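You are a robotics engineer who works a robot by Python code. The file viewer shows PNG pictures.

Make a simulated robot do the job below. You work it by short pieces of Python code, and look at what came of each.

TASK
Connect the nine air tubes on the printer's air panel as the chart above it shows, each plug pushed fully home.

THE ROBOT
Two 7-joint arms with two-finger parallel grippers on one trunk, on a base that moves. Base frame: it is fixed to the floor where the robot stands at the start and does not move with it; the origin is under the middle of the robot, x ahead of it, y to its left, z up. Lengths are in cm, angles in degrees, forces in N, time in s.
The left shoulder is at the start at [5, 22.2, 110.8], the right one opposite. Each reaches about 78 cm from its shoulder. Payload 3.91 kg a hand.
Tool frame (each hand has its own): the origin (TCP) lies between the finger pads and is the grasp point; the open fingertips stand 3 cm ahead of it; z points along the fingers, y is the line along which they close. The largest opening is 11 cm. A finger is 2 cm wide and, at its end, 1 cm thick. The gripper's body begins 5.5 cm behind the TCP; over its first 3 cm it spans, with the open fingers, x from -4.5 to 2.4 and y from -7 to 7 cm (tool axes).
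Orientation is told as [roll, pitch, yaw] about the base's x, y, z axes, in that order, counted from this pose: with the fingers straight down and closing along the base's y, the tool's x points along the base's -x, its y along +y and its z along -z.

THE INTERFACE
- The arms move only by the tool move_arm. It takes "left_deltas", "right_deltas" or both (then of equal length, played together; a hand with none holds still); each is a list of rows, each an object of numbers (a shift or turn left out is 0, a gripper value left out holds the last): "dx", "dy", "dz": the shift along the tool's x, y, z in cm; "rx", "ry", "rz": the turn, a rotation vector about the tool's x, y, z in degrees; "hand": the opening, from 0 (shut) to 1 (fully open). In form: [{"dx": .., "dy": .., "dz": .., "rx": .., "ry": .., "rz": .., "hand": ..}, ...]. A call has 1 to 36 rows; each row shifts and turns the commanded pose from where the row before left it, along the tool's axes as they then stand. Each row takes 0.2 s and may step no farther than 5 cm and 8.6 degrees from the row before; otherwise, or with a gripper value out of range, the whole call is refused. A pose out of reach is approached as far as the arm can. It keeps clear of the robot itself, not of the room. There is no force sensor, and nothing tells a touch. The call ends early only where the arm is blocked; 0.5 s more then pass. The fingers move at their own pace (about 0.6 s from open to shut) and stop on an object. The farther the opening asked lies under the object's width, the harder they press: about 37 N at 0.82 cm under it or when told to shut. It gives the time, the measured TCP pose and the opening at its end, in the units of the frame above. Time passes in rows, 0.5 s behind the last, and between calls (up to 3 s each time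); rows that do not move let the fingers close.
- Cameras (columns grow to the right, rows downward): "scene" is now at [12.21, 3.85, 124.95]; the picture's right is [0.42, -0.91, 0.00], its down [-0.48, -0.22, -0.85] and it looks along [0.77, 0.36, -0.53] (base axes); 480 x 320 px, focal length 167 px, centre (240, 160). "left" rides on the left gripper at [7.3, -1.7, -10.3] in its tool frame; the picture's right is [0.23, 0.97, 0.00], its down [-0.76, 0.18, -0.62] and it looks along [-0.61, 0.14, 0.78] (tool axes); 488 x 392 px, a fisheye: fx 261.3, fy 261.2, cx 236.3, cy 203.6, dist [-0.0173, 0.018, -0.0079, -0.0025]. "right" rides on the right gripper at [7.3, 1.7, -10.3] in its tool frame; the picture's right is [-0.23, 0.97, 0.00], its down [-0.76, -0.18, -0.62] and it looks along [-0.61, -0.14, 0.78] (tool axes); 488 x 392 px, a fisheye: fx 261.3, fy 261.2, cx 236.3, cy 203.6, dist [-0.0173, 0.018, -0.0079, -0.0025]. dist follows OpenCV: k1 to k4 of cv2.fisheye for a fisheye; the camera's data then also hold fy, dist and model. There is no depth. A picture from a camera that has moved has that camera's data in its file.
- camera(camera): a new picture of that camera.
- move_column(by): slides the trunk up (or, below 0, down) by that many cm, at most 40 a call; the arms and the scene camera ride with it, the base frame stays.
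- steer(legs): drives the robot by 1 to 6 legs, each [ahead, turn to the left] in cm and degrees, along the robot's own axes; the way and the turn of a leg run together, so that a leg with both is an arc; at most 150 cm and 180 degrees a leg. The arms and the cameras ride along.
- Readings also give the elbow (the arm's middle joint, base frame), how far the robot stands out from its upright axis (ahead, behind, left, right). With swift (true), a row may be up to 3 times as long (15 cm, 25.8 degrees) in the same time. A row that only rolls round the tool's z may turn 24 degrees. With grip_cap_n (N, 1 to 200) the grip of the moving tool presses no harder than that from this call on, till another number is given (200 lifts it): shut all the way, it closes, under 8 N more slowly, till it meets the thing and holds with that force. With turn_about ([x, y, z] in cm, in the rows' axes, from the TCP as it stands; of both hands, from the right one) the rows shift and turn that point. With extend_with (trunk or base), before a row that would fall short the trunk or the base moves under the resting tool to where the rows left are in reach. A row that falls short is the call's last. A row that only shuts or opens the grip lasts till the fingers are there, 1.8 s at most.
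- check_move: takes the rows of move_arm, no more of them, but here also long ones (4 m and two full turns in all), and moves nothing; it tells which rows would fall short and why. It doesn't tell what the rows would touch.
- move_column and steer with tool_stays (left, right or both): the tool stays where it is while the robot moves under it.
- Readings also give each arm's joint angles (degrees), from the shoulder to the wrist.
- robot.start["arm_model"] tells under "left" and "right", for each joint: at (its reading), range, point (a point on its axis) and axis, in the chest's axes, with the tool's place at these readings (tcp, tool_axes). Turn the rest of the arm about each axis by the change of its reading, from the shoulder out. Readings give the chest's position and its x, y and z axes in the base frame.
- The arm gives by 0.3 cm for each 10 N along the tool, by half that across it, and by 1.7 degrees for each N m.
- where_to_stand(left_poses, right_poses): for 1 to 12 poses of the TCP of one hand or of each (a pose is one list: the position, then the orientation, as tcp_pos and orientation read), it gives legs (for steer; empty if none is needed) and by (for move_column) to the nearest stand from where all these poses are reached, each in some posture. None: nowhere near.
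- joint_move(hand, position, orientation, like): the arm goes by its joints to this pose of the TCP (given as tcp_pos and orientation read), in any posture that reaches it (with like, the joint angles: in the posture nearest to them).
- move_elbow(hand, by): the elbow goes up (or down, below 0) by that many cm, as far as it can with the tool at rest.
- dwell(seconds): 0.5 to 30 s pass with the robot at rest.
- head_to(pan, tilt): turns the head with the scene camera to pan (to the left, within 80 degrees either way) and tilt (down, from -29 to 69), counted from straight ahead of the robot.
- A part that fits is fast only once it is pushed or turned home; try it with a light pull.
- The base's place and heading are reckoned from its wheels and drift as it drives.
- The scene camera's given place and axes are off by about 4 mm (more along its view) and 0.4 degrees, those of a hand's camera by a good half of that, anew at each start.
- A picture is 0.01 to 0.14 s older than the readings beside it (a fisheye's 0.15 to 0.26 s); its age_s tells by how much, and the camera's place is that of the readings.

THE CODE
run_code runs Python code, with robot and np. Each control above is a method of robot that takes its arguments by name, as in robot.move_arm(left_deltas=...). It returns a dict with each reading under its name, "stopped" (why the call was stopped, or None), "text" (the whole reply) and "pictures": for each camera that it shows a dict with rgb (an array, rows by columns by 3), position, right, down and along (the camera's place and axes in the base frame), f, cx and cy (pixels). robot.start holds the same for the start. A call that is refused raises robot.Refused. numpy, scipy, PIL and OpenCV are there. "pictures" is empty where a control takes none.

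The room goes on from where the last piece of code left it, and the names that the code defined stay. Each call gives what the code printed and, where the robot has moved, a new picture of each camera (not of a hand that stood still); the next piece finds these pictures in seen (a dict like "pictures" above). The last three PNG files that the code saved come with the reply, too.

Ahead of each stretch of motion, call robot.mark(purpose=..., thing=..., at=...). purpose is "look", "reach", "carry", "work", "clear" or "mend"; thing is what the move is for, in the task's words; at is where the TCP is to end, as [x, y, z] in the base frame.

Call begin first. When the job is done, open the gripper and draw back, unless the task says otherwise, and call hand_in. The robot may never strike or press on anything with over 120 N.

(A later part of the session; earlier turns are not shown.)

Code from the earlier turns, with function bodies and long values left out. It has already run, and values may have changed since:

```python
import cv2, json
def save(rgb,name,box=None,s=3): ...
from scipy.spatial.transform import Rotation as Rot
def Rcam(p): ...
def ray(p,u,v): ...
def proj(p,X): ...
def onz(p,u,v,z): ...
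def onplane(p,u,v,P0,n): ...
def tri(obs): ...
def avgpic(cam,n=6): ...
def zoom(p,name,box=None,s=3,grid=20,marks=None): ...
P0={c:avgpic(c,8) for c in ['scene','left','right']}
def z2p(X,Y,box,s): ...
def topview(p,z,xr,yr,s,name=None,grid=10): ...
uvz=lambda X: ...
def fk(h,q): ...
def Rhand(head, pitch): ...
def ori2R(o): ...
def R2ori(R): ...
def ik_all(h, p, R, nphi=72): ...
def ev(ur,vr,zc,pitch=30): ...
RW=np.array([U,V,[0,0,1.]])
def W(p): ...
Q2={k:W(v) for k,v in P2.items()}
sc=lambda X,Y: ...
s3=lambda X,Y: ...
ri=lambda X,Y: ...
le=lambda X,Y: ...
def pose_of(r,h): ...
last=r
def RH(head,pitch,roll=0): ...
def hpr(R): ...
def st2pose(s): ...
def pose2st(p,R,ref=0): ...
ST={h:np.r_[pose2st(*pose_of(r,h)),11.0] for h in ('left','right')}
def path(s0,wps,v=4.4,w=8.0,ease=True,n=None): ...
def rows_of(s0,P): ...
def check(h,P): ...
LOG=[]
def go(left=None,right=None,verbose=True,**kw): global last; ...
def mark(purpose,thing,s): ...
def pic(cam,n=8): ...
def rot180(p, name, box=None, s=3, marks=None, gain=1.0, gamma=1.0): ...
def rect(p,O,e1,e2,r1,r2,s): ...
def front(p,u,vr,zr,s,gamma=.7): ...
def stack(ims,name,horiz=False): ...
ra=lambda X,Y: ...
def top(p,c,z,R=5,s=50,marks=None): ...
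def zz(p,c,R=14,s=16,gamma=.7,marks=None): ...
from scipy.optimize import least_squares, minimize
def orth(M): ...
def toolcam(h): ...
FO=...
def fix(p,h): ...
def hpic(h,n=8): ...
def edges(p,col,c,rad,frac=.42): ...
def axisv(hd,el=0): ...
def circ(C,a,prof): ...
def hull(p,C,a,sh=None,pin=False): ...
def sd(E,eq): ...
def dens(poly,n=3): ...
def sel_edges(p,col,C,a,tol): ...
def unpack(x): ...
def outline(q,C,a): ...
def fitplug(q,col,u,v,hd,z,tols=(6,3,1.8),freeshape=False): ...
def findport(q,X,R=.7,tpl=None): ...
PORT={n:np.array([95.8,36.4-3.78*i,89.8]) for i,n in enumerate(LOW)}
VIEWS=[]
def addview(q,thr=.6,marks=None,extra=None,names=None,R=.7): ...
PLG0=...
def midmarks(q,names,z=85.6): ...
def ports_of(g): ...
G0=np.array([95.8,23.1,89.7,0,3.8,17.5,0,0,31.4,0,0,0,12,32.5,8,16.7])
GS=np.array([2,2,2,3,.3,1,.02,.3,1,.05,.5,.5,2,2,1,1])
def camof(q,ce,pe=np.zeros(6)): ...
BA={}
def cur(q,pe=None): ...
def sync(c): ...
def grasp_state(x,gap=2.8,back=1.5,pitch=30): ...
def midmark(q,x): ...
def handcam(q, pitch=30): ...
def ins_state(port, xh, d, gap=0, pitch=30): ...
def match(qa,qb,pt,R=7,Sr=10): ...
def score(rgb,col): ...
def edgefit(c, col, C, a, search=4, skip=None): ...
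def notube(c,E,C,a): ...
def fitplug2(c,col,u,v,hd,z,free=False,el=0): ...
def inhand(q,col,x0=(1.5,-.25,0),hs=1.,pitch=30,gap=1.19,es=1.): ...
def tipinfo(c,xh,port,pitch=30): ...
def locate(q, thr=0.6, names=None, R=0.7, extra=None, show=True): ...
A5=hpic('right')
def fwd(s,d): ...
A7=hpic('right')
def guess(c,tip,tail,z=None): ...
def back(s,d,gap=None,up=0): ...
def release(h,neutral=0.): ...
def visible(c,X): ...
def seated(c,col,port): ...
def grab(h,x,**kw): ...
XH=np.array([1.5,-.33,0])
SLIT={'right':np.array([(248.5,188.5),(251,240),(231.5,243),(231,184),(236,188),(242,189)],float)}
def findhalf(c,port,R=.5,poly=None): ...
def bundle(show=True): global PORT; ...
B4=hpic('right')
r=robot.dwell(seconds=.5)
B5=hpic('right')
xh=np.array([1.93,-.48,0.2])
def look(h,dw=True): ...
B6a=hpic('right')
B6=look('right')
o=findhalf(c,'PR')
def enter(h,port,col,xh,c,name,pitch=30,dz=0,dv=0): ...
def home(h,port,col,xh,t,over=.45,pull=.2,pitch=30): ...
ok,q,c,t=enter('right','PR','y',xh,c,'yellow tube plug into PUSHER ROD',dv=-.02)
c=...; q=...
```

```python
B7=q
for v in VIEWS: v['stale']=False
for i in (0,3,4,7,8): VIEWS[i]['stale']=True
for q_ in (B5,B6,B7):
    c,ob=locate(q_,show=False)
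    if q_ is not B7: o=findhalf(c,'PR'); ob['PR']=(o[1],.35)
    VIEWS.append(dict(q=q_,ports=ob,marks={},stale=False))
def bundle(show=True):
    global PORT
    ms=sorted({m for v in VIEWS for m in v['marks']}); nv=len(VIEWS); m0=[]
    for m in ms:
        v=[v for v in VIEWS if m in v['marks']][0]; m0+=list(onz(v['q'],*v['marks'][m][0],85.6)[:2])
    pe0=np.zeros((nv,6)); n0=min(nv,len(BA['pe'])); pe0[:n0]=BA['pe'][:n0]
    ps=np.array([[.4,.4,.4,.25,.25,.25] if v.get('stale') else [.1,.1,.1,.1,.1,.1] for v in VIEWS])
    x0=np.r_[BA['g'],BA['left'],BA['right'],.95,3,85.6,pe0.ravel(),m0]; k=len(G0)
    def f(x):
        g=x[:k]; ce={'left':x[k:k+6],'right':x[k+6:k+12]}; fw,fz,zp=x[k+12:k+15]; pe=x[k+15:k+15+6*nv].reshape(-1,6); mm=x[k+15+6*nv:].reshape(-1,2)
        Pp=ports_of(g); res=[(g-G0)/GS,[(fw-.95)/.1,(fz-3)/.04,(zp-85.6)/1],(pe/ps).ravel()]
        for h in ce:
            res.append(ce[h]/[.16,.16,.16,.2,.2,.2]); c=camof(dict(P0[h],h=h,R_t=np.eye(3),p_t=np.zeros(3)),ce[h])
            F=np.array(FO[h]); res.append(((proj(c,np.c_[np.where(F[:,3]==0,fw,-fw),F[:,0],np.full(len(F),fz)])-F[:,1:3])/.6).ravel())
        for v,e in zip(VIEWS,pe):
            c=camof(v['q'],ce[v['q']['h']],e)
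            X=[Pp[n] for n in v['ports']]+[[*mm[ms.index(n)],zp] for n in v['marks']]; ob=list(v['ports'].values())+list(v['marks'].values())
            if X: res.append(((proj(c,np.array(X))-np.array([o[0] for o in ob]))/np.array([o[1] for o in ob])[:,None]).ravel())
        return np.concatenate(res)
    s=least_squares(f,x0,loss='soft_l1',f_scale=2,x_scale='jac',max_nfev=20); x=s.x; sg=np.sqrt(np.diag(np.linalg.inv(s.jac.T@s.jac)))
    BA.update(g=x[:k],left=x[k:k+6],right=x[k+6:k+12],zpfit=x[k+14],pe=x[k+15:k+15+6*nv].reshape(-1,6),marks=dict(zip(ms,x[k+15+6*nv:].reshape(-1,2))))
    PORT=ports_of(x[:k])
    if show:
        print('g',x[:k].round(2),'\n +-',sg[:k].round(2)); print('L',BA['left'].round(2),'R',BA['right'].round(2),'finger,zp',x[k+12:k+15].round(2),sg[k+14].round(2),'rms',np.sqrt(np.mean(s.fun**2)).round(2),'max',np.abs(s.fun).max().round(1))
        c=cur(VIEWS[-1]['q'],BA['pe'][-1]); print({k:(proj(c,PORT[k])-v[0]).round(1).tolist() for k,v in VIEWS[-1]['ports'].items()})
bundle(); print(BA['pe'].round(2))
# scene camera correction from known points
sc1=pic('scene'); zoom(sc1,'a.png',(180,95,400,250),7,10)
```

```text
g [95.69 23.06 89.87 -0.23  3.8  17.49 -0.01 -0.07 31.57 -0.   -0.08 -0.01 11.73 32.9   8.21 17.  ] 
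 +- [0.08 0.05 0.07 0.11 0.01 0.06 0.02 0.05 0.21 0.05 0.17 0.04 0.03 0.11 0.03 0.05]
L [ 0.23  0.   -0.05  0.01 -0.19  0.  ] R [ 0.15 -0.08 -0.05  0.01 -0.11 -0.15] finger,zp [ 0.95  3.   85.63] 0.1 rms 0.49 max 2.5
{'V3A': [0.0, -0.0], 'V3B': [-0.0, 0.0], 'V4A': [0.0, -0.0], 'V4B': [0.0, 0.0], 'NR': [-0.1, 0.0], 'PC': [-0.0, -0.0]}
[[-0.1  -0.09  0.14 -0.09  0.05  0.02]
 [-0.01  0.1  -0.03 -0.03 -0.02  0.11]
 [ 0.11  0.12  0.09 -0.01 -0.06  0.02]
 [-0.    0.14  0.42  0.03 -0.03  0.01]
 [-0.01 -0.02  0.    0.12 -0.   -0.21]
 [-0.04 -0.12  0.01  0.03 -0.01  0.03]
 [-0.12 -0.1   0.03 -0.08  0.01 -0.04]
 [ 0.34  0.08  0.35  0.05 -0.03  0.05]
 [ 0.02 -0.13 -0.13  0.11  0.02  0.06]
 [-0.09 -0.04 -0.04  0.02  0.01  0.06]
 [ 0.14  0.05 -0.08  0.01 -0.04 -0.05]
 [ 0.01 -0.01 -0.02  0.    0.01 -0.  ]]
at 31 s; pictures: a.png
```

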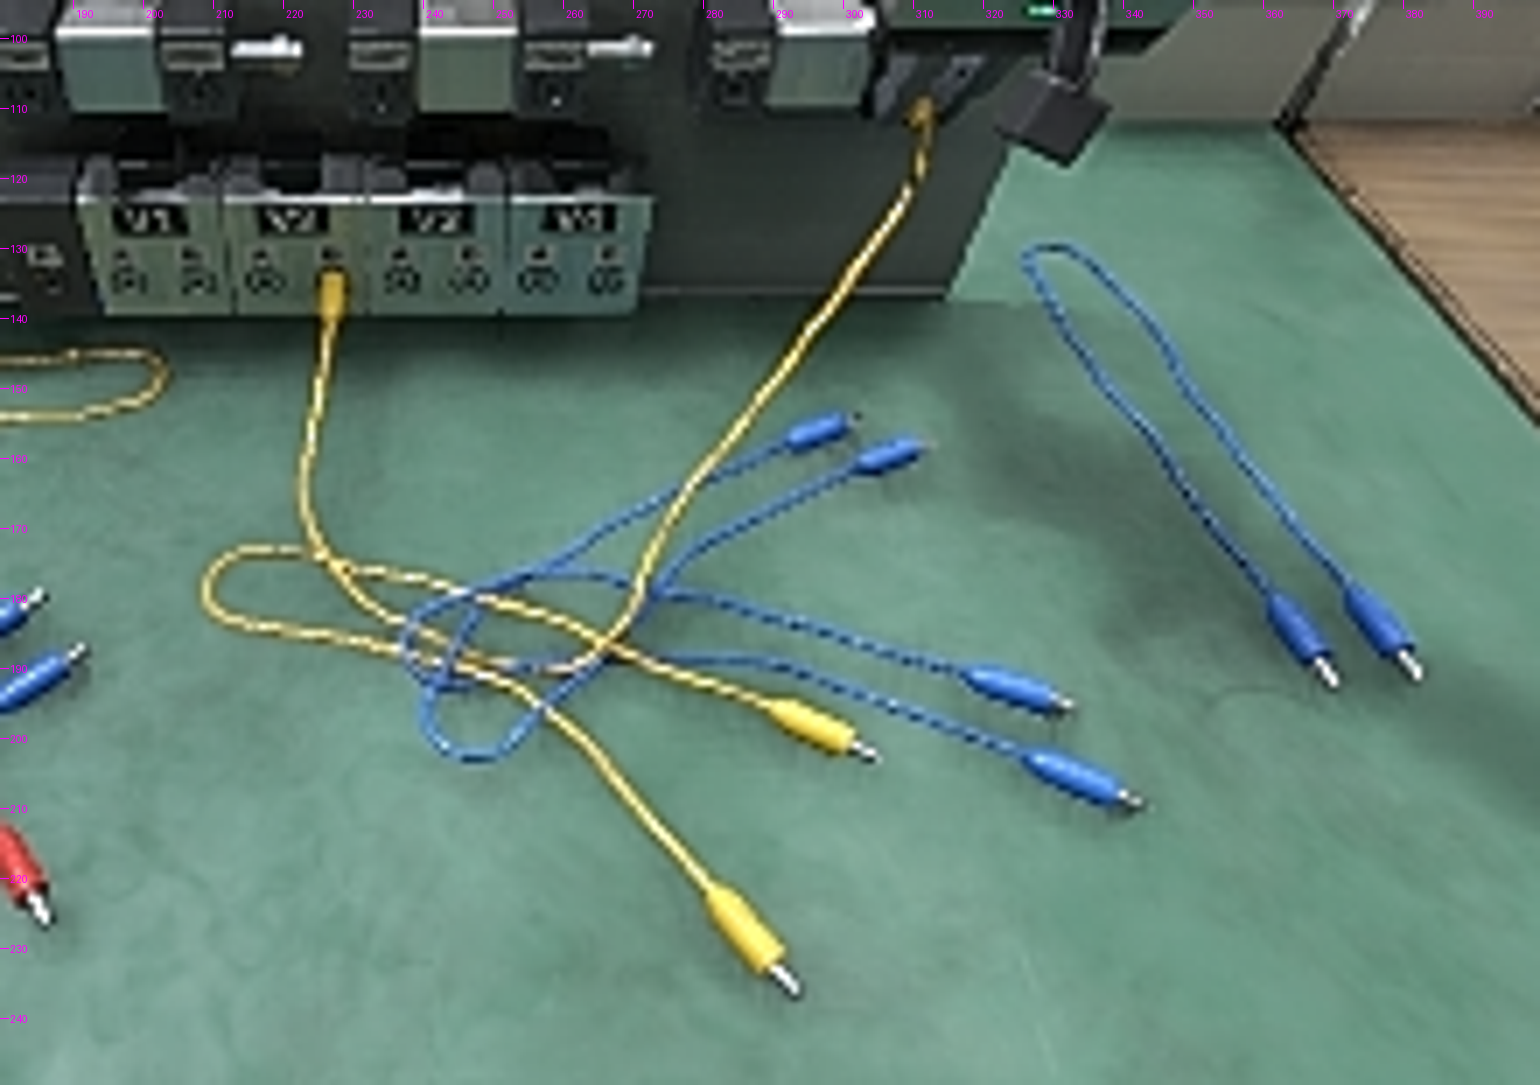

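```python
ZP=85.65; BA['zp']=ZP; GH=.24
def scam(p,e):
    c=dict(p); R=Rcam(p); c['position']=p['position']+e[:3]@R; c['right'],c['down'],c['along']=Rot.from_rotvec(e[3:],degrees=True).as_matrix()@R; return c
obs=[(np.r_[BA['marks'][n],ZP]-.42*axisv(PLG0[n][3]),s3(*px)[1:]) for n,px in dict(M1=(670,479),M2=(702,476),L1=(537,551),L2=(554,576),Y1=(381,453),Y2=(371,475),Z1=(402,544),Z2=(373,573)).items()]
obs+=[(PORT[n],sc(*px)[1:]) for n,px in dict(V4B=(1000,361),V4A=(941,361),V3B=(883,361),V3A=(824,361),V2B=(766,360),V2A=(708,360),V1B=(650,360),V1A=(591,360),NC=(805,196),NR=(950,196),PC=(1108,195),GR=(345,198),GC=(203,198),LC=(507,196),LR=(648,197),PR=(1252,194)).items()]
s=least_squares(lambda e:np.r_[e/.4,((proj(scam(Q2['scene'],e),np.array([o[0] for o in obs]))-np.array([o[1] for o in obs]))/.4).ravel()],np.zeros(6),loss='soft_l1'); SE=s.x; print(SE.round(2),np.abs(s.fun[6:]).max()*.4)
def spic(): return scam(pic('scene',4),SE)
def scene_plug(c,col,tip,tail):
    g=guess(c,tip,tail); x=np.array(g)
    try:
        x2,e,k=fitplug2(c,col,*g,ZP)
        if np.hypot(*(x2[:2]-x[:2]))<1 and abs(x2[2]-x[2])<12: x=x2[:3]
    except Exception as ex: print(ex)
    return x
s1=spic(); zp_=lambda X,Y,b=(180,95),s=7:z2p(X,Y,b,s)
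cand=dict(N1=('y',zp_(798,993),zp_(712,888)),N2=('y',zp_(876,757),zp_(775,706)),B1=('b',zp_(1142,803),zp_(1025,755)),B2=('b',zp_(1074,707),zp_(966,676)),C1=('b',zp_(862,417),zp_(787,443)),C2=('b',zp_(934,443),zp_(855,468)),R1=('b',zp_(1335,686),zp_(1273,597)),R2=('b',zp_(1420,680),zp_(1350,590)))
PLG={k:scene_plug(s1,*v) for k,v in cand.items()}; print({k:v.round(1) for k,v in PLG.items()})
def margins(h,s,n=72):
    p,R=st2pose(s); ch=RW@np.array(last['chest position']); Rc=RW@np.array(last['chest axes']).T
    r=ik_all(h,Rc.T@(p-ch),Rc.T@R,n); return (round(r[0][0]),r[0][1].round(0)) if r else None
for k in PLG: print(k,margins('right',grasp_state(PLG[k])),margins('left',grasp_state(PLG[k])))
for pt in ('V1A','V2A','LC','V3A'):
    for roll in (0,20,35):
        s=ins_state(pt,XH,0); s[5]=roll; print(pt,roll,margins('right',s))
```

```text
[-0.18  0.43 -0.03  0.34 -0.58 -0.51] 0.803045348293324
{'N1': array([  59.9,    7.1, -146.6]), 'N2': array([  69.2,    1.8, -120.5]), 'B1': array([  66.7,   -8.8, -119.8]), 'B2': array([  71.2,   -7.6, -113.9]), 'C1': array([ 88.2,  -2.6, -66.1]), 'C2': array([ 86.5,  -6. , -67.1]), 'R1': array([  73.3,  -21.1, -172.9]), 'R2': array([  73.7,  -25.1, -173. ])}
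N1 (30, array([  86.,   22., -117.,  104.,  101.,  -83., -135.])) (26, array([ 65.,   3., -92.,  85.,  93., -72., -68.]))
N2 (25, array([  90.,   20., -122.,   94.,  -85.,   88.,   12.])) (20, array([ 66.,  -3., -89.,  68.,  91., -64., -54.]))
B1 (24, array([  90.,   41., -123.,  106.,  -96.,   88.,    6.])) (-3, array([ 65., -26., -90.,  43.,  92., -63., -57.]))
B2 (25, array([  88.,   36., -119.,   97.,  -97.,   90.,   -3.])) (-3, array([ 67., -26., -90.,  36.,  95., -62., -59.]))
C1 (34, array([  84.,   22., -112.,   74.,   65.,  -81.,  127.])) None
C2 (32, array([  82.,   29., -110.,   81.,   61.,  -83.,  128.])) None
R1 (25, array([  86.,   45., -121.,   58.,  -72.,   90.,    2.])) None
R2 (25, array([  85.,    3.,  122.,   49., -132.,  -82.,  131.])) None
V1A 0 None
V1A 20 (7, array([ 74., -16., -91.,  36.,  61., -48.,  67.]))
V1A 35 (16, array([ 72.,  -7., -91.,  48.,  62., -35.,  73.]))
V2A 0 (11, array([ 74., -12., -88.,  43.,  49., -67.,  63.]))
V2A 20 (25, array([ 73.,   2., -89.,  59.,  55., -51.,  72.]))
V2A 35 (32, array([ 72.,   9., -92.,  64.,  61., -35.,  75.]))
LC 0 None
LC 20 (3, array([ 88., -20., -88.,  36.,  70., -58.,  66.]))
LC 35 (15, array([ 86.,  -8., -90.,  51.,  71., -45.,  76.]))
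V3A 0 (27, array([ 75.,   4., -89.,  62.,  49., -68.,  66.]))
V3A 20 (38, array([ 73.,  15., -88.,  71.,  56., -51.,  70.]))
V3A 35 (44, array([ 72.,  21., -90.,  73.,  65., -34.,  69.]))
at 31 s; pictures: none, as the robot has not moved
```

```python
def hold(P,n=1): P=np.array(P); return np.vstack([P]+[P[-1:]]*n)
def blend(q,w=.4):
    # pose of the hand from the chain of commands and the camera's reading
    h=q['h']; p,R=st2pose(ST[h]); e=np.r_[(1-w)*(p-q['p_t']),.3*Rot.from_matrix(R@q['R_t'].T).as_rotvec(degrees=True)]
    print('chain-reading',(p-q['p_t']).round(2),(e[3:]/.3).round(2)); return cur(q,e)
def pregrasp_look(h,col,x,name='a.png'):
    q=hpic(h); c=blend(q); x2,e,k=fitplug2(c,col,*coarse(c,col,x),ZP); print('plug',x2[:3].round(2),'moved',(x2[:3]-np.array(x[:3])).round(2),'res',round(e,2),k)
    g=grasp_state(x2); p,R=st2pose(g); fm=np.array([[a,s*b,3] for a in np.linspace(-.95,.95,8) for b in (1.4,2.4) for s in (-1,1)])@R.T+p
    rot180(q,name,(80,20,400,260),4,gamma=.75,marks=np.vstack([outline(c,[x2[0],x2[1],ZP],axisv(x2[2])),proj(c,fm)])); return x2,c,q
def coarse(c,col,x):
    # best overlap of the model's silhouette with the colour mask near the expected place
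    sc_=score(c['rgb'],col); im=dict(c,rgb=np.dstack([sc_]*3)); best=(-1e9,None)
    for dh in (-16,-8,0,8,16):
        a=axisv(x[2]+dh); l=np.array([-a[1],a[0],0]); C=np.array([x[0],x[1],ZP]); poly,_=hull(c,C,a); pc=proj(c,C)
        R=45; m=np.zeros((2*R+1,2*R+1),np.float32); cv2.fillPoly(m,[np.round(poly-pc+R).astype(np.int32)],1); d=cv2.dilate(m,np.ones((7,7),np.uint8)); t=m/m.sum()-(d-m)/(d-m).sum()
        Sr=30; sub=cv2.getRectSubPix(np.clip(sc_,0,np.inf).astype(np.float32),(2*(R+Sr)+1,)*2,tuple(map(float,pc))); r=cv2.matchTemplate(sub,t,cv2.TM_CCORR); i,j=np.unravel_index(r.argmax(),r.shape)
        if r[i,j]>best[0]: best=(r[i,j],(*onz(c,pc[0]+j-Sr,pc[1]+i-Sr,ZP)[:2],x[2]+dh))
    return best[1]
def leave(h,name,neutral=.2,gap=2.7):
    mark('clear',name,back(ST[h],3)); s=fwd(ST[h],neutral); s[6]=gap
    go(**{h:[s]},verbose=False)
c=cur(B7,BA['pe'][-1]); c0=ST['right'].copy(); sync(c); ST['right']=fwd(ST['right'],-.2); print(c0.round(2),ST['right'].round(2))
leave('right','yellow tube plug in PUSHER ROD')
x=PLG['N1']; g=grasp_state(x); pre=back(g,4.5); mark('reach','yellow tube plug for V4 B',g)
w1=back(ST['right'],3.5); w2=np.array([82,-2,106,-25,30,0,2.8]); w3=np.array([66,8,98,-115,30,0,2.8])
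P=hold(path(ST['right'],[w1,w2,w3,pre])); print(len(P),check('right',P))
go(right=P)
x,c,q=pregrasp_look('right','y',x)
```

```text
[ 93.47  -3.24 101.97  -0.24  29.8    0.     0.  ] [ 93.47  -3.18 102.17  -0.3   30.14  -0.01   0.  ]
22 every row is in reach
right cmd [  63.03    9.16   89.79 -146.63   30.      0.      2.8 ] meas-cmd [-0.03 -0.    0.18  0.18  0.6  -0.26] gap 2.75 q [93.4, 19.8, -117.6, 102.4, -69.9, 85.1, 42.2] elbow [ 67. -10. 121.] chest z 120.51 t 36.5
chain-reading [ 0.18  0.06 -0.28] [ 0.15 -0.72 -0.28]
plug [  60.12    7.11 -147.04] moved [ 0.22  0.01 -0.41] res 0.04 59
at 37 s; pictures: scene, right, a.png
```

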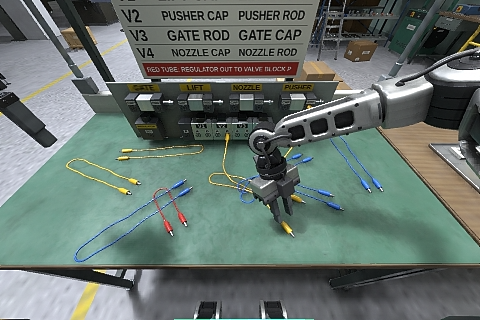

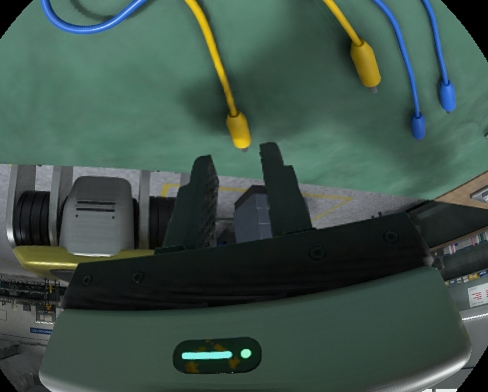

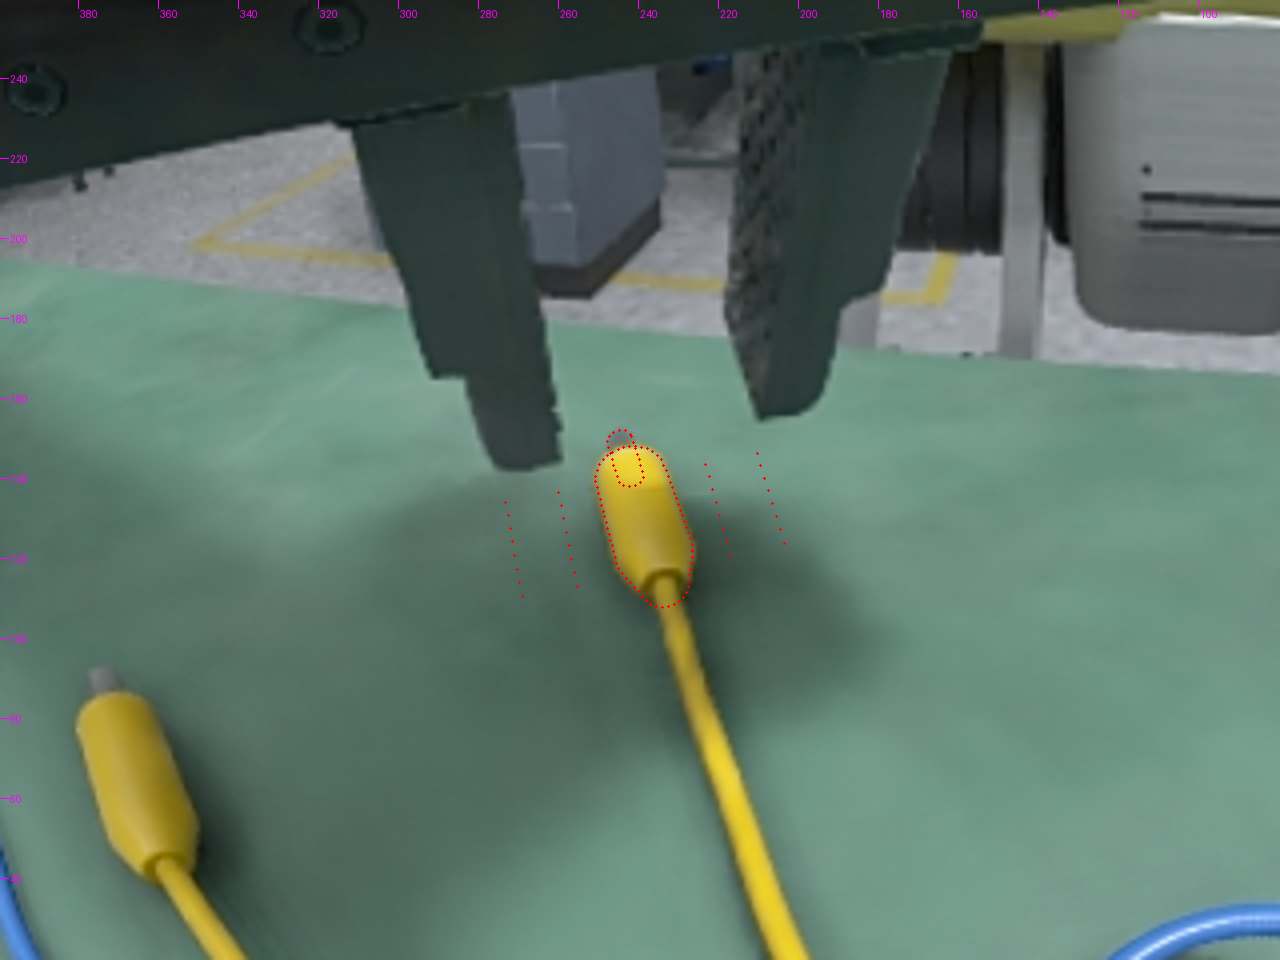

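```python
PURE={h:st2pose(ST[h]) for h in ST}; OBS={'left':[],'right':[]}
def go(left=None,right=None,verbose=True,**kw):
    global last
    PP={h:np.array(P) for h,P in (('left',left),('right',right)) if P is not None}
    N=max(len(P) for P in PP.values())
    for h in PP: PP[h]=np.vstack([PP[h]]+[PP[h][-1:]]*(N-len(PP[h])))
    for i in range(0,N,36):
        r=robot.move_arm(**{h+'_deltas':rows_of(ST[h],P[i:i+36]) for h,P in PP.items()},**kw); last=r
        for h,P in PP.items():
            p0,R0=st2pose(ST[h]); ST[h]=P[i:i+36][-1].copy(); p1,R1=st2pose(ST[h]); pp,pR=PURE[h]
            PURE[h]=(pp+pR@R0.T@(p1-p0),pR@R0.T@R1)
            m=pose2st(*pose_of(r,h),ref=ST[h][3]); LOG.append((h,ST[h].copy(),m,r))
            if verbose: print(h,'cmd',ST[h].round(2),'meas-cmd',(m-ST[h][:6]).round(2),'gap',r[h+'_finger_gap'],'q',r[h+'_joint angles'],'elbow',(RW@r[h+'_elbow']).round(0),'chest z',r['chest position'][2],'t',r['time'])
        if r['stopped']: print('STOPPED',r['stopped']); print(r['text']); raise RuntimeError('stopped')
    return r
def observe(c,sg): OBS[c['h']].append((PURE[c['h']],(c['p_t'].copy(),c['R_t'].copy()),sg))
def gpose(h,show=False):
    O=OBS[h][-14:]; c0=np.array([70,20,95.])
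    def ap(e,p,R): Q=Rot.from_rotvec(e[3:],degrees=True).as_matrix(); return c0+e[:3]+Q@(p-c0),Q@R
    def f(e):
        out=[]
        for pu,(p,R),sg in O:
            a,A=ap(e,*pu); out+=[(a-p)/sg,Rot.from_matrix(A@R.T).as_rotvec(degrees=True)/.2]
        return np.concatenate(out)
    s=least_squares(f,np.zeros(6),loss='soft_l1')
    if show: print('chain residuals\n',(s.fun.reshape(-1,6)*np.array([[o[2]]*3+[.2]*3 for o in O])).round(2)[-5:])
    return ap(s.x,*PURE[h])
def gsync(h,show=False): ST[h]=np.r_[pose2st(*gpose(h,show),ref=ST[h][3]),ST[h][6]]
def blend(q,w=.35):
    h=q['h']; observe(cur(q),.14); p,R=gpose(h); e=np.r_[(1-w)*(p-q['p_t']),.3*Rot.from_matrix(R@q['R_t'].T).as_rotvec(degrees=True)]
    print('chain-reading',(p-q['p_t']).round(2),(e[3:]/.3).round(2)); return cur(q,e)
c=blend(q); c=cur(q,np.array([.03,0,-.04,0,0,0])); x=fitplug2(c,'y',*x[:3],ZP)[0]; sync(c); print(x[:3].round(2))
grab('right',x)
XH=np.array([1.55,-.35,0])
def carry(h,port,name,vias,d=2.05,roll=0,xh=None,run=True):
    gsync(h); s=ins_state(port,XH if xh is None else xh,d,roll=roll); mark('carry',name,ins_state(port,XH,0,roll=roll))
    w0=ST[h].copy(); w0[2]+=3.5
    w9=fwd(s,-3.5); w9[2]+=1.2
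    P=hold(path(ST[h],[w0]+[np.r_[v,0] if len(v)==6 else np.r_[v,30,0,0] for v in vias]+[w9,s])); t=check(h,P); print(len(P),t)
    if run and t.startswith('every row'): go(**{h:P})
    return P
def ins_state(port,xh,d,gap=0,pitch=30,roll=0):
    yaw=BA['g'][3]; R=Rot.from_euler('z',yaw,degrees=True).as_matrix()@Rot.from_euler('x',roll,degrees=True).as_matrix()@Rot.from_euler('y',xh[2],degrees=True).as_matrix()
    G=PORT[port]-d*axisv(yaw)-R@np.array([xh[0],0,xh[1]]); return np.r_[G,yaw,pitch-xh[2],roll,gap]
BIAS={'right':.25,'left':0.}
def grip_estimate(q,col,zprior=-.35,sz=.08):
    xf,c,e,E=inhand(q,col,XH); sl=(c['position'][2]-xf[1])/(xf[0]-c['position'][0])
    zb=xf[1]-sl*BIAS[q['h']]; w=sz**2/(sz**2+.06**2); z=w*zb+(1-w)*zprior
    xh=np.array([xf[0]+(xf[1]-z)/sl,z,xf[2]-.6*(abs(xf[2])>.6)*np.sign(xf[2]) if abs(xf[2])>.6 else 0]); print('free fit',xf.round(2),'res',round(e,2),len(E),'-> used',xh.round(2)); return xh,c,xf
def preinsert_look(h,port,col,name='a.png',**kw):
    q=hpic(h); xh,ch,xf=grip_estimate(q,col,**kw); c,ob=locate(q)
    o=findhalf(c,port) if h in SLIT else None
    if o is not None:
        print('half ring',(o[0]-PORT[port]).round(2),round(o[2],2))
        if o[2]>.5: c,ob=locate(q,extra={port:(o[1],.4)},show=False)
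    print(tipinfo(c,xh,port)); observe(c,.07)
    stack([rot180(q,None,(60,60,460,260),2.5,gamma=.65,marks=proj(c,np.array(list(PORT.values())))),rot180(q,None,(205,130,275,215),6,gamma=.6,marks=np.vstack([outline(ch,[xf[0],0,xf[1]],axisv(0,xf[2])),proj(c,circ(PORT[port],axisv(0),[(0,1)]))]))],name,True)
    return xh,c,q,ob
carry('right','V4B','yellow tube plug to V4 B',[[67,7,96,-100],[80,8,96,-20]])
xh,c,q,ob=preinsert_look('right','V4B','y')
```

```text
chain-reading [0. 0. 0.] [-0.  0.  0.]
[  59.84    6.97 -146.95]
right cmd [  61.1     7.79   85.89 -146.95   30.      0.      0.  ] meas-cmd [ 0.29  0.05  0.2  -0.4  -0.5  -0.09] gap 1.23 q [89.5, 21.7, -121.0, 104.7, -75.7, 79.9, 44.3] elbow [ 66. -11. 119.] chest z 120.51 t 38.1
23 every row is in reach
right cmd [92.04  9.77 90.22 -0.23 30.    0.    0.  ] meas-cmd [ 0.11 -0.   -0.07 -0.17  0.4   0.17] gap 1.24 q [98.3, 19.7, -125.8, 83.8, -112.6, 47.2, -99.8] elbow [ 66. -10. 123.] chest z 120.3 t 42.9
free fit [ 1.4  -0.28  1.02] res 0.24 39 -> used [ 1.61 -0.39  0.42]
ports ['V2A', 'V3A', 'V3B', 'V4A'] pose corr [-0.01 -0.15 -0.11 -0.01  0.01 -0.01] res 0.5
half ring [ 0.   -0.04 -0.02] 0.93
{'shoulder': array([-1.9 , -0.14, -0.01]), 'tip': array([-0.6 , -0.14,  0.01]), 'head': -0.2, 'el': 0.9}
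at 43 s; pictures: scene, right, a.png
```

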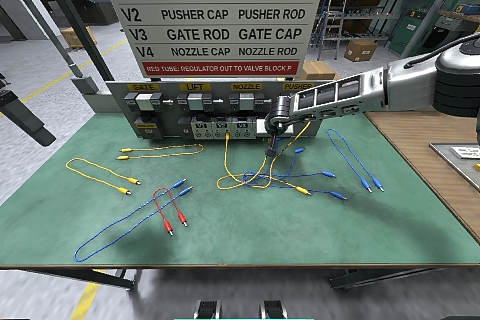

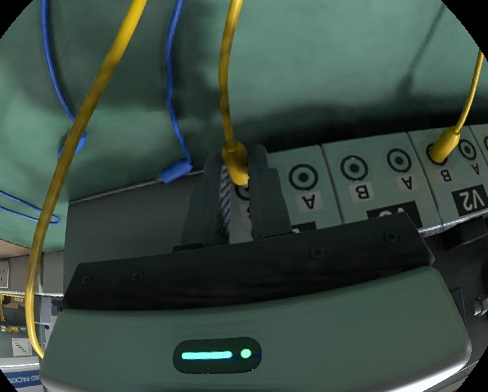

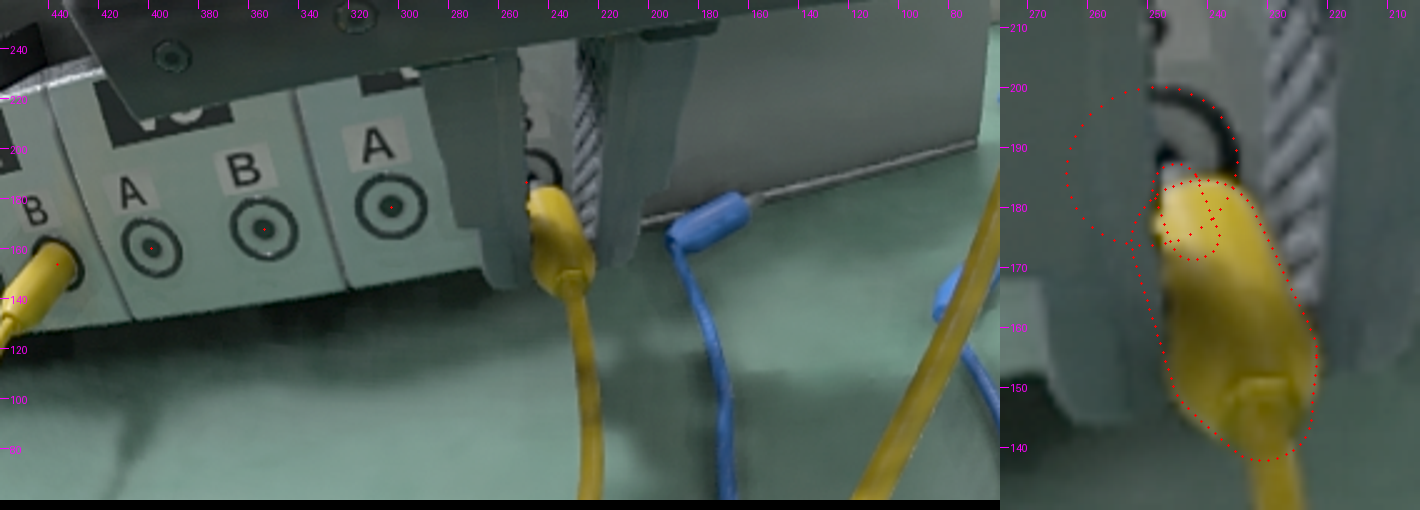

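```python
def enter(h,port,col,xh,c,name,roll=0,dz=0,dv=0):
    sync(c); mark('work',name,ins_state(port,xh,0,roll=roll))
    d0=-tipinfo(c,xh,port)['shoulder'][0]
    ds=[d for d in (2.3,) if d<d0-.15]+[min(1.75,d0),1.35,.95,.95]
    off=np.array([0,dv,dz,0,0,0,0])
    go(**{h:[ins_state(port,xh,d,roll=roll)+off for d in ds]},verbose=False)
    q=hpic(h); c,ob=locate(q,show=False); x2,_,e,_=inhand(q,col,xh,hs=.001); t=tipinfo(c,xh,port)
    print('entered',t,'in hand',x2.round(2),'ports',list(ob),'meas-cmd',(LOG[-1][2]-LOG[-1][1][:6]).round(2))
    ok=abs(t['shoulder'][0]+.95)<.17 and abs(x2[0]-xh[0])<.2 and abs(x2[2]-xh[2])<2.5 and len(ob)>=2
    return ok,q,c,t
def plug_in(h,port,col,xh,c,name,**kw):
    ok,q,c,t=enter(h,port,col,xh,c,name,**kw)
    if ok: q,c,ob=home(h,port,col,xh,t)
    else: print('NOT ENTERED')
    rot180(q,'a.png',(100,60,440,240),4,gamma=.6); return ok,q,c
ok,q,c=plug_in('right','V4B','y',xh,c,'yellow tube plug into V4 B')
s1=spic(); zoom(s1,'b.png',(180,95,400,250),7,10)
```

```text
entered {'shoulder': array([-1.23,  0.07,  0.07]), 'tip': array([0.07, 0.07, 0.07]), 'head': -0.2, 'el': -0.2} in hand [ 1.54 -0.39  0.53] ports ['V2A', 'V3A', 'V3B', 'V4A'] meas-cmd [-0.21  0.11  0.02 -0.22 -0.18  0.26]
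NOT ENTERED
at 44 s; pictures: scene, right, a.png, b.png
```

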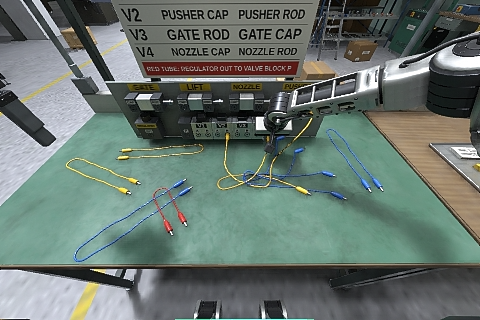

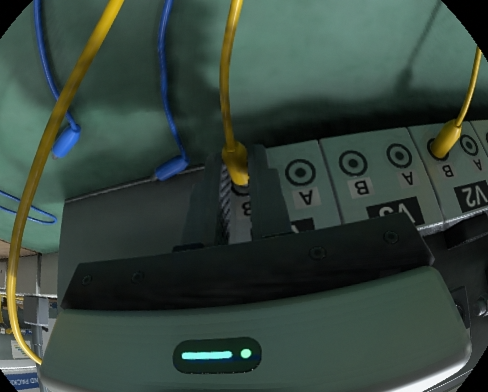

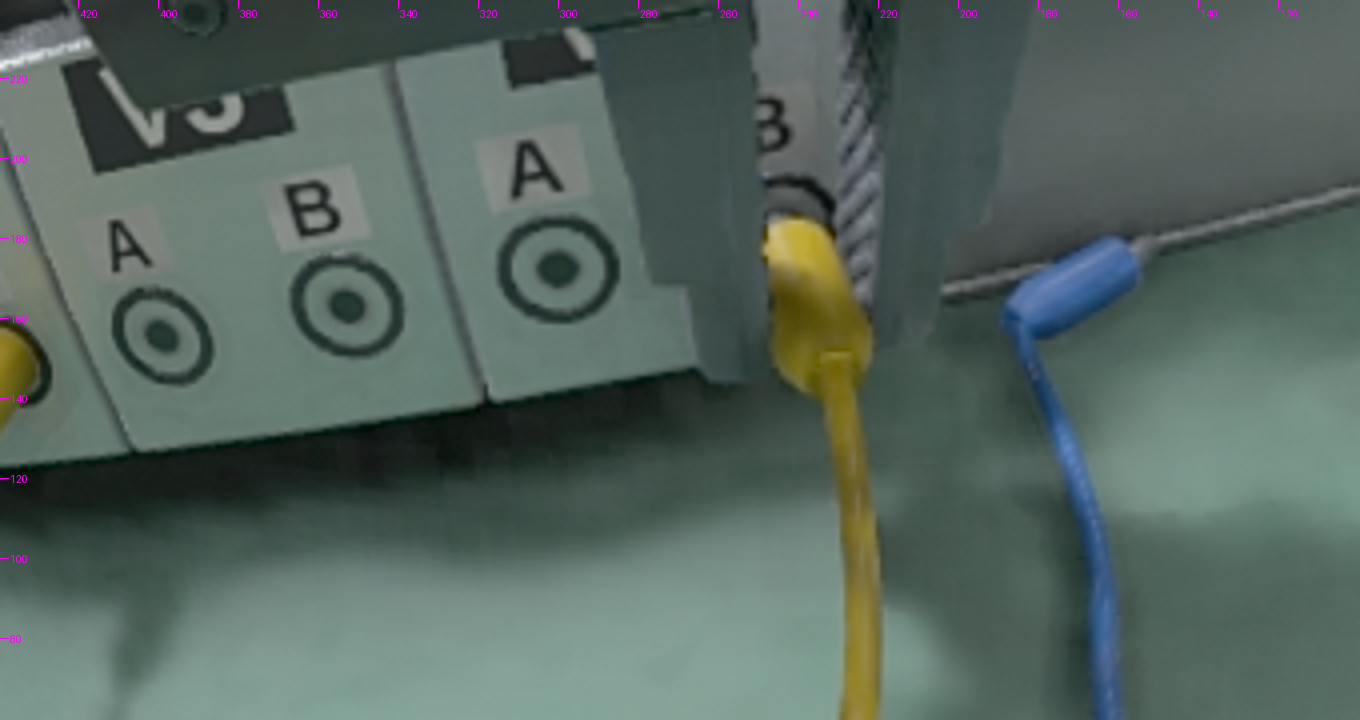

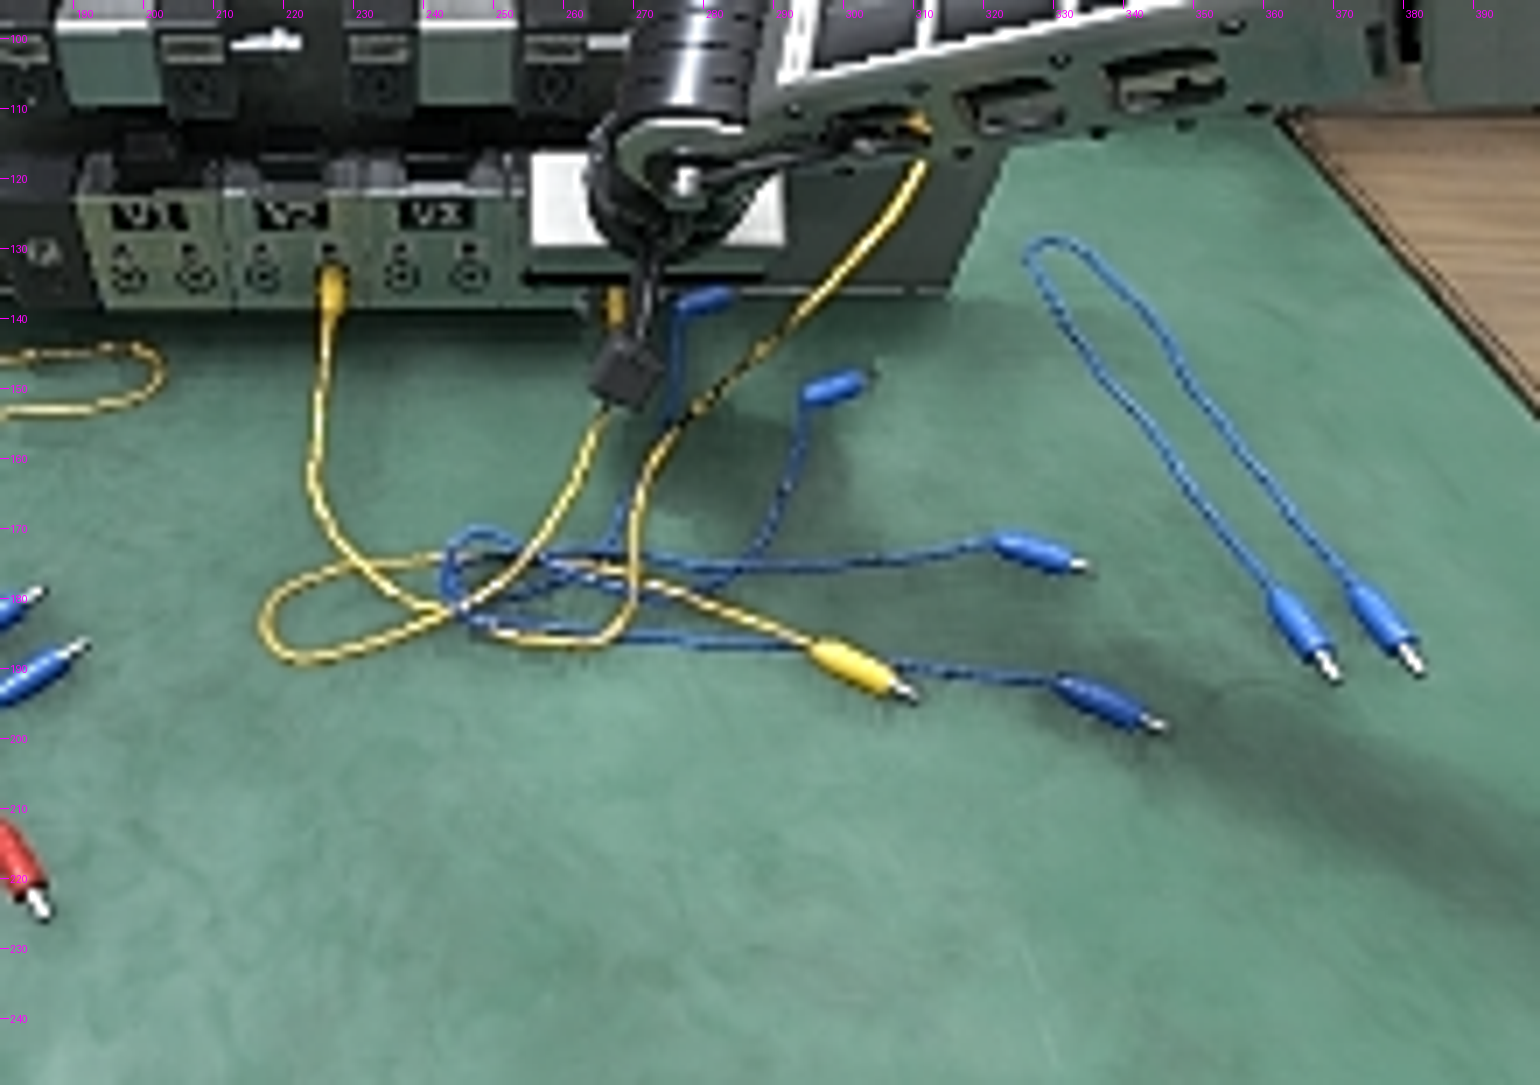

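```python
ch=handcam(q); xf=inhand(q,'y',XH)[0]; print(xf)
o=findhalf(c,'V4B',poly=np.array([(248.5,188),(251,240),(231.5,243),(231,184),(236,187),(242,188)],float)); print(o[0]-PORT['V4B'],o[2])
pin=lambda ch,x:dens(hull(ch,[x[0],0,x[1]],axisv(0,x[2]),pin=True)[0])
stack([rot180(q_,None,(225,165,260,205),16,gamma=.6,marks=proj(cc,circ(PORT[pt],axisv(0),[(0,.33),(0,1)]))) for q_,cc,pt in ((q,c,'V4B'),(A5,cur(A5,BA['pe'][5]),'V2B'),(B6,cur(B6,BA['pe'][10]),'PR'))],'a.png',True)
stack([rot180(q,None,(280,150,320,195),16,gamma=.6,marks=proj(c,circ(PORT['V4A'],axisv(0),[(0,.33),(0,1)]))),rot180(A7,None,(60,70,100,110),16,gamma=.6)],'b.png',True)
```

```text
[ 1.41386533 -0.28736461  1.10084495]
[ 0.         -0.03527319 -0.04026751] 0.8806770490173442
at 44 s; pictures: a.png, b.png
```

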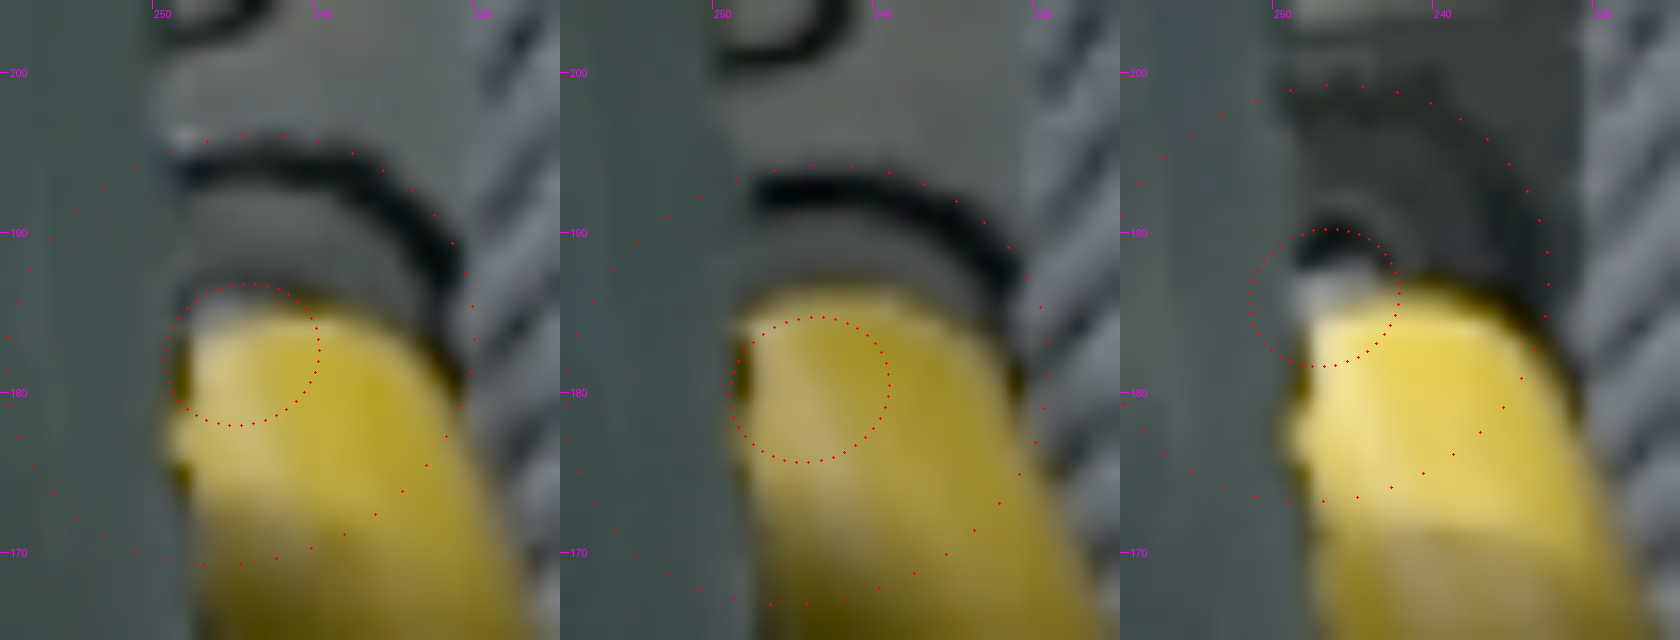

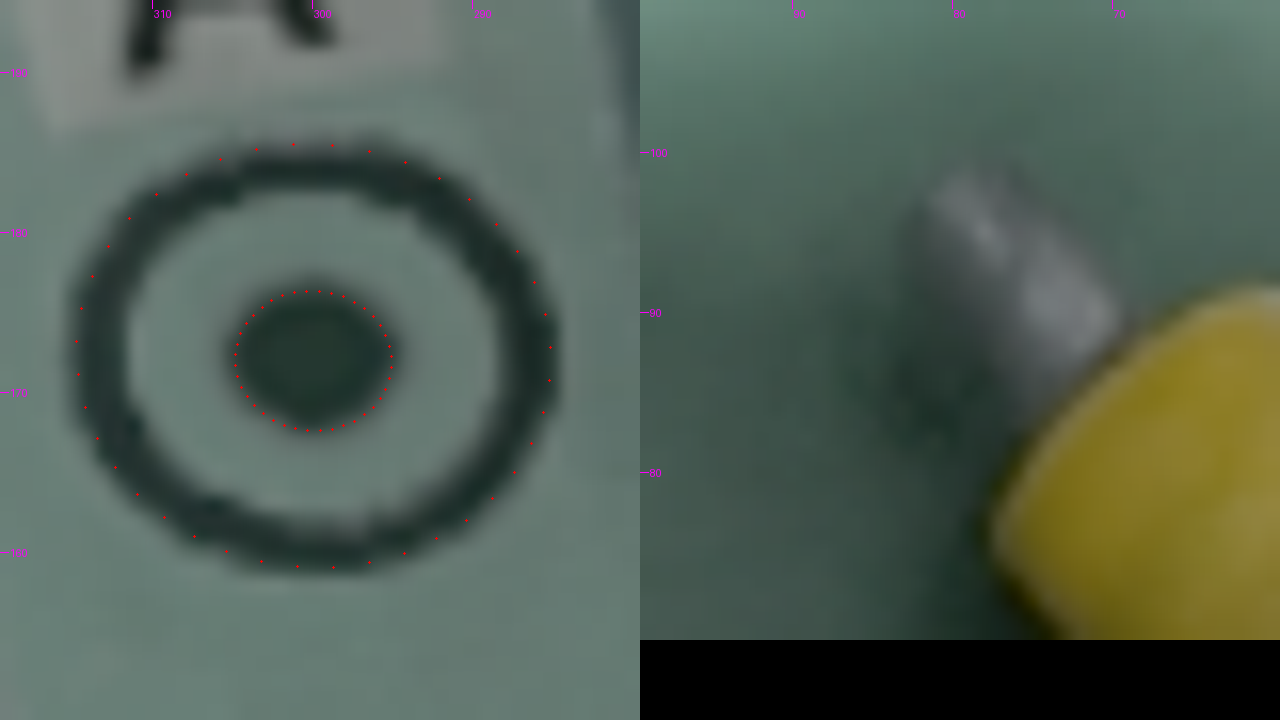

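```python
def nudge(h,port,col,xh,dv,dz,ease=.35):
    s=ST[h].copy(); s[1]+=dv; s[2]+=dz
    go(**{h:[fwd(s,-ease),fwd(s,-ease*.5),s,s]},verbose=False)
    q=hpic(h); c,ob=locate(q,show=False); x2,_,e,_=inhand(q,col,xh,hs=.001); t=tipinfo(c,xh,port)
    print('entered',t,'in hand',x2.round(2),'ports',list(ob),'meas-cmd',(LOG[-1][2]-LOG[-1][1][:6]).round(2))
    return abs(t['shoulder'][0]+.95)<.17,q,c,t
mark('work','yellow tube plug into V4 B',ins_state('V4B',xh,0))
ok,q,c,t=nudge('right','V4B','y',xh,-.08,-.08)
if ok: q,c,ob=home('right','V4B','y',xh,t)
rot180(q,'a.png',(0,0,440,240),3.4,gamma=.6)
```

```text
entered {'shoulder': array([-1.09,  0.07,  0.07]), 'tip': array([0.21, 0.07, 0.07]), 'head': 0.0, 'el': -0.1} in hand [ 1.54 -0.39  0.49] ports ['V2A', 'V3A', 'V3B', 'V4A'] meas-cmd [-0.19  0.17  0.09  0.03 -0.08  0.35]
after pull {'shoulder': array([-0.16,  0.03,  0.11]), 'tip': array([1.14, 0.03, 0.11]), 'head': 0.1, 'el': 0.1} with old in-hand [-0.09  0.03  0.1 ] in hand [ 1.54 -0.38  0.52] ports ['V2A', 'V3A', 'V3B', 'V4A'] meas-cmd [0.01 0.17 0.08 0.08 0.02 0.43]
at 47 s; pictures: scene, right, a.png
```

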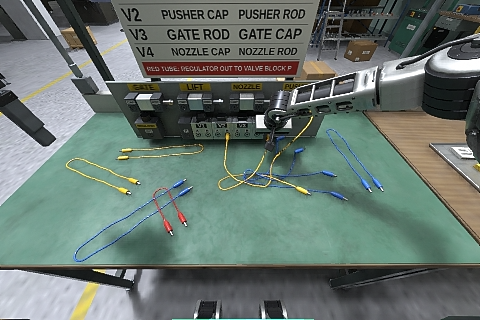

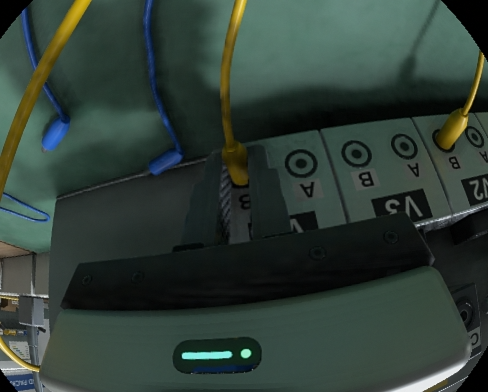

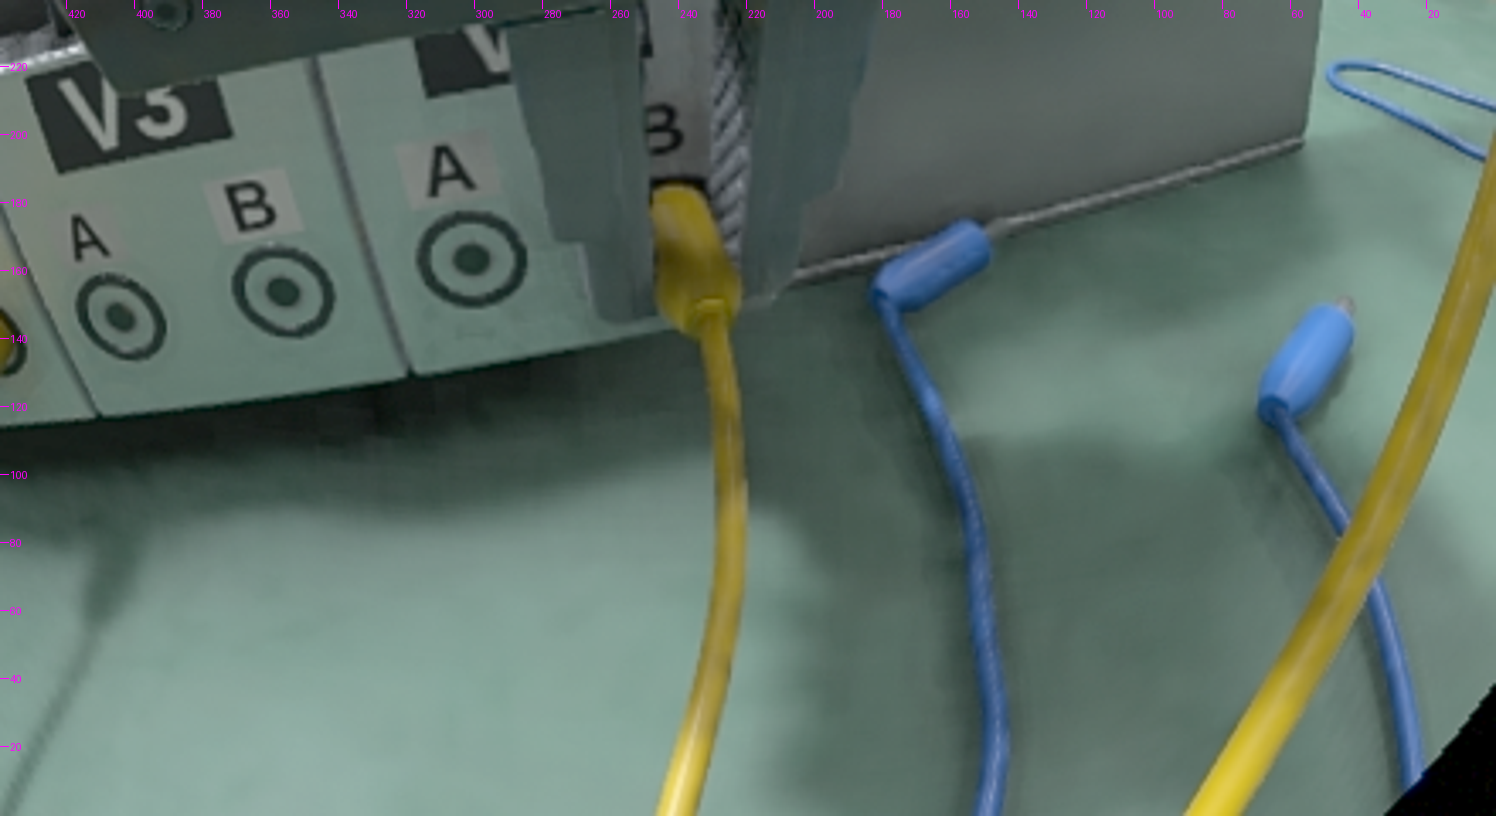

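```python
t0=tipinfo(c,xh,'V4B')['shoulder']
go(right=[fwd(ST['right'],-.2)]*2,verbose=False)
q=hpic('right'); c,ob=locate(q); print(t0,tipinfo(c,xh,'V4B')['shoulder'],(LOG[-1][2]-LOG[-1][1][:6]).round(2))
rp=lambda X,Y:(440-X/3.4-.5,240-Y/3.4-.5)
for n,tip,tail in (('C1',rp(1015,222),rp(880,298)),('C2',rp(1348,298),rp(1272,408))):
    g=guess(c,tip,tail); x,e,k=fitplug2(c,'b',*g,ZP); PLG[n]=x[:3]; print(n,np.round(g,1),x.round(2),e,k)
s1=spic(); topview(s1,85.3,(62,104),(-30,42),20,'a.png',5)
print(onz(c,*rp(1305,143),85.0),onz(c,*rp(800,275),85.0))
```

```text
ports ['V2A', 'V3A', 'V3B', 'V4A'] pose corr [ 0.09 -0.14 -0.16 -0.01  0.   -0.01] res 0.3
[-0.09  0.03  0.1 ] [-0.05  0.04  0.08] [0.21 0.15 0.07 0.03 0.12 0.35]
C1 [ 98.8   1.5 -69.6] [ 98.82   1.84 -67.66   0.67   2.45   3.44   0.37] 0.09667949952589083 52
C2 [ 91.4  -4.2 -67.5] [ 91.35  -4.04 -67.51   0.67   2.45   3.44   0.37] 0.11666916270880279 54
[100.00366219 -12.63115193  85.        ] [100.33517431   6.09504686  85.        ]
at 47 s; pictures: scene, a.png
```

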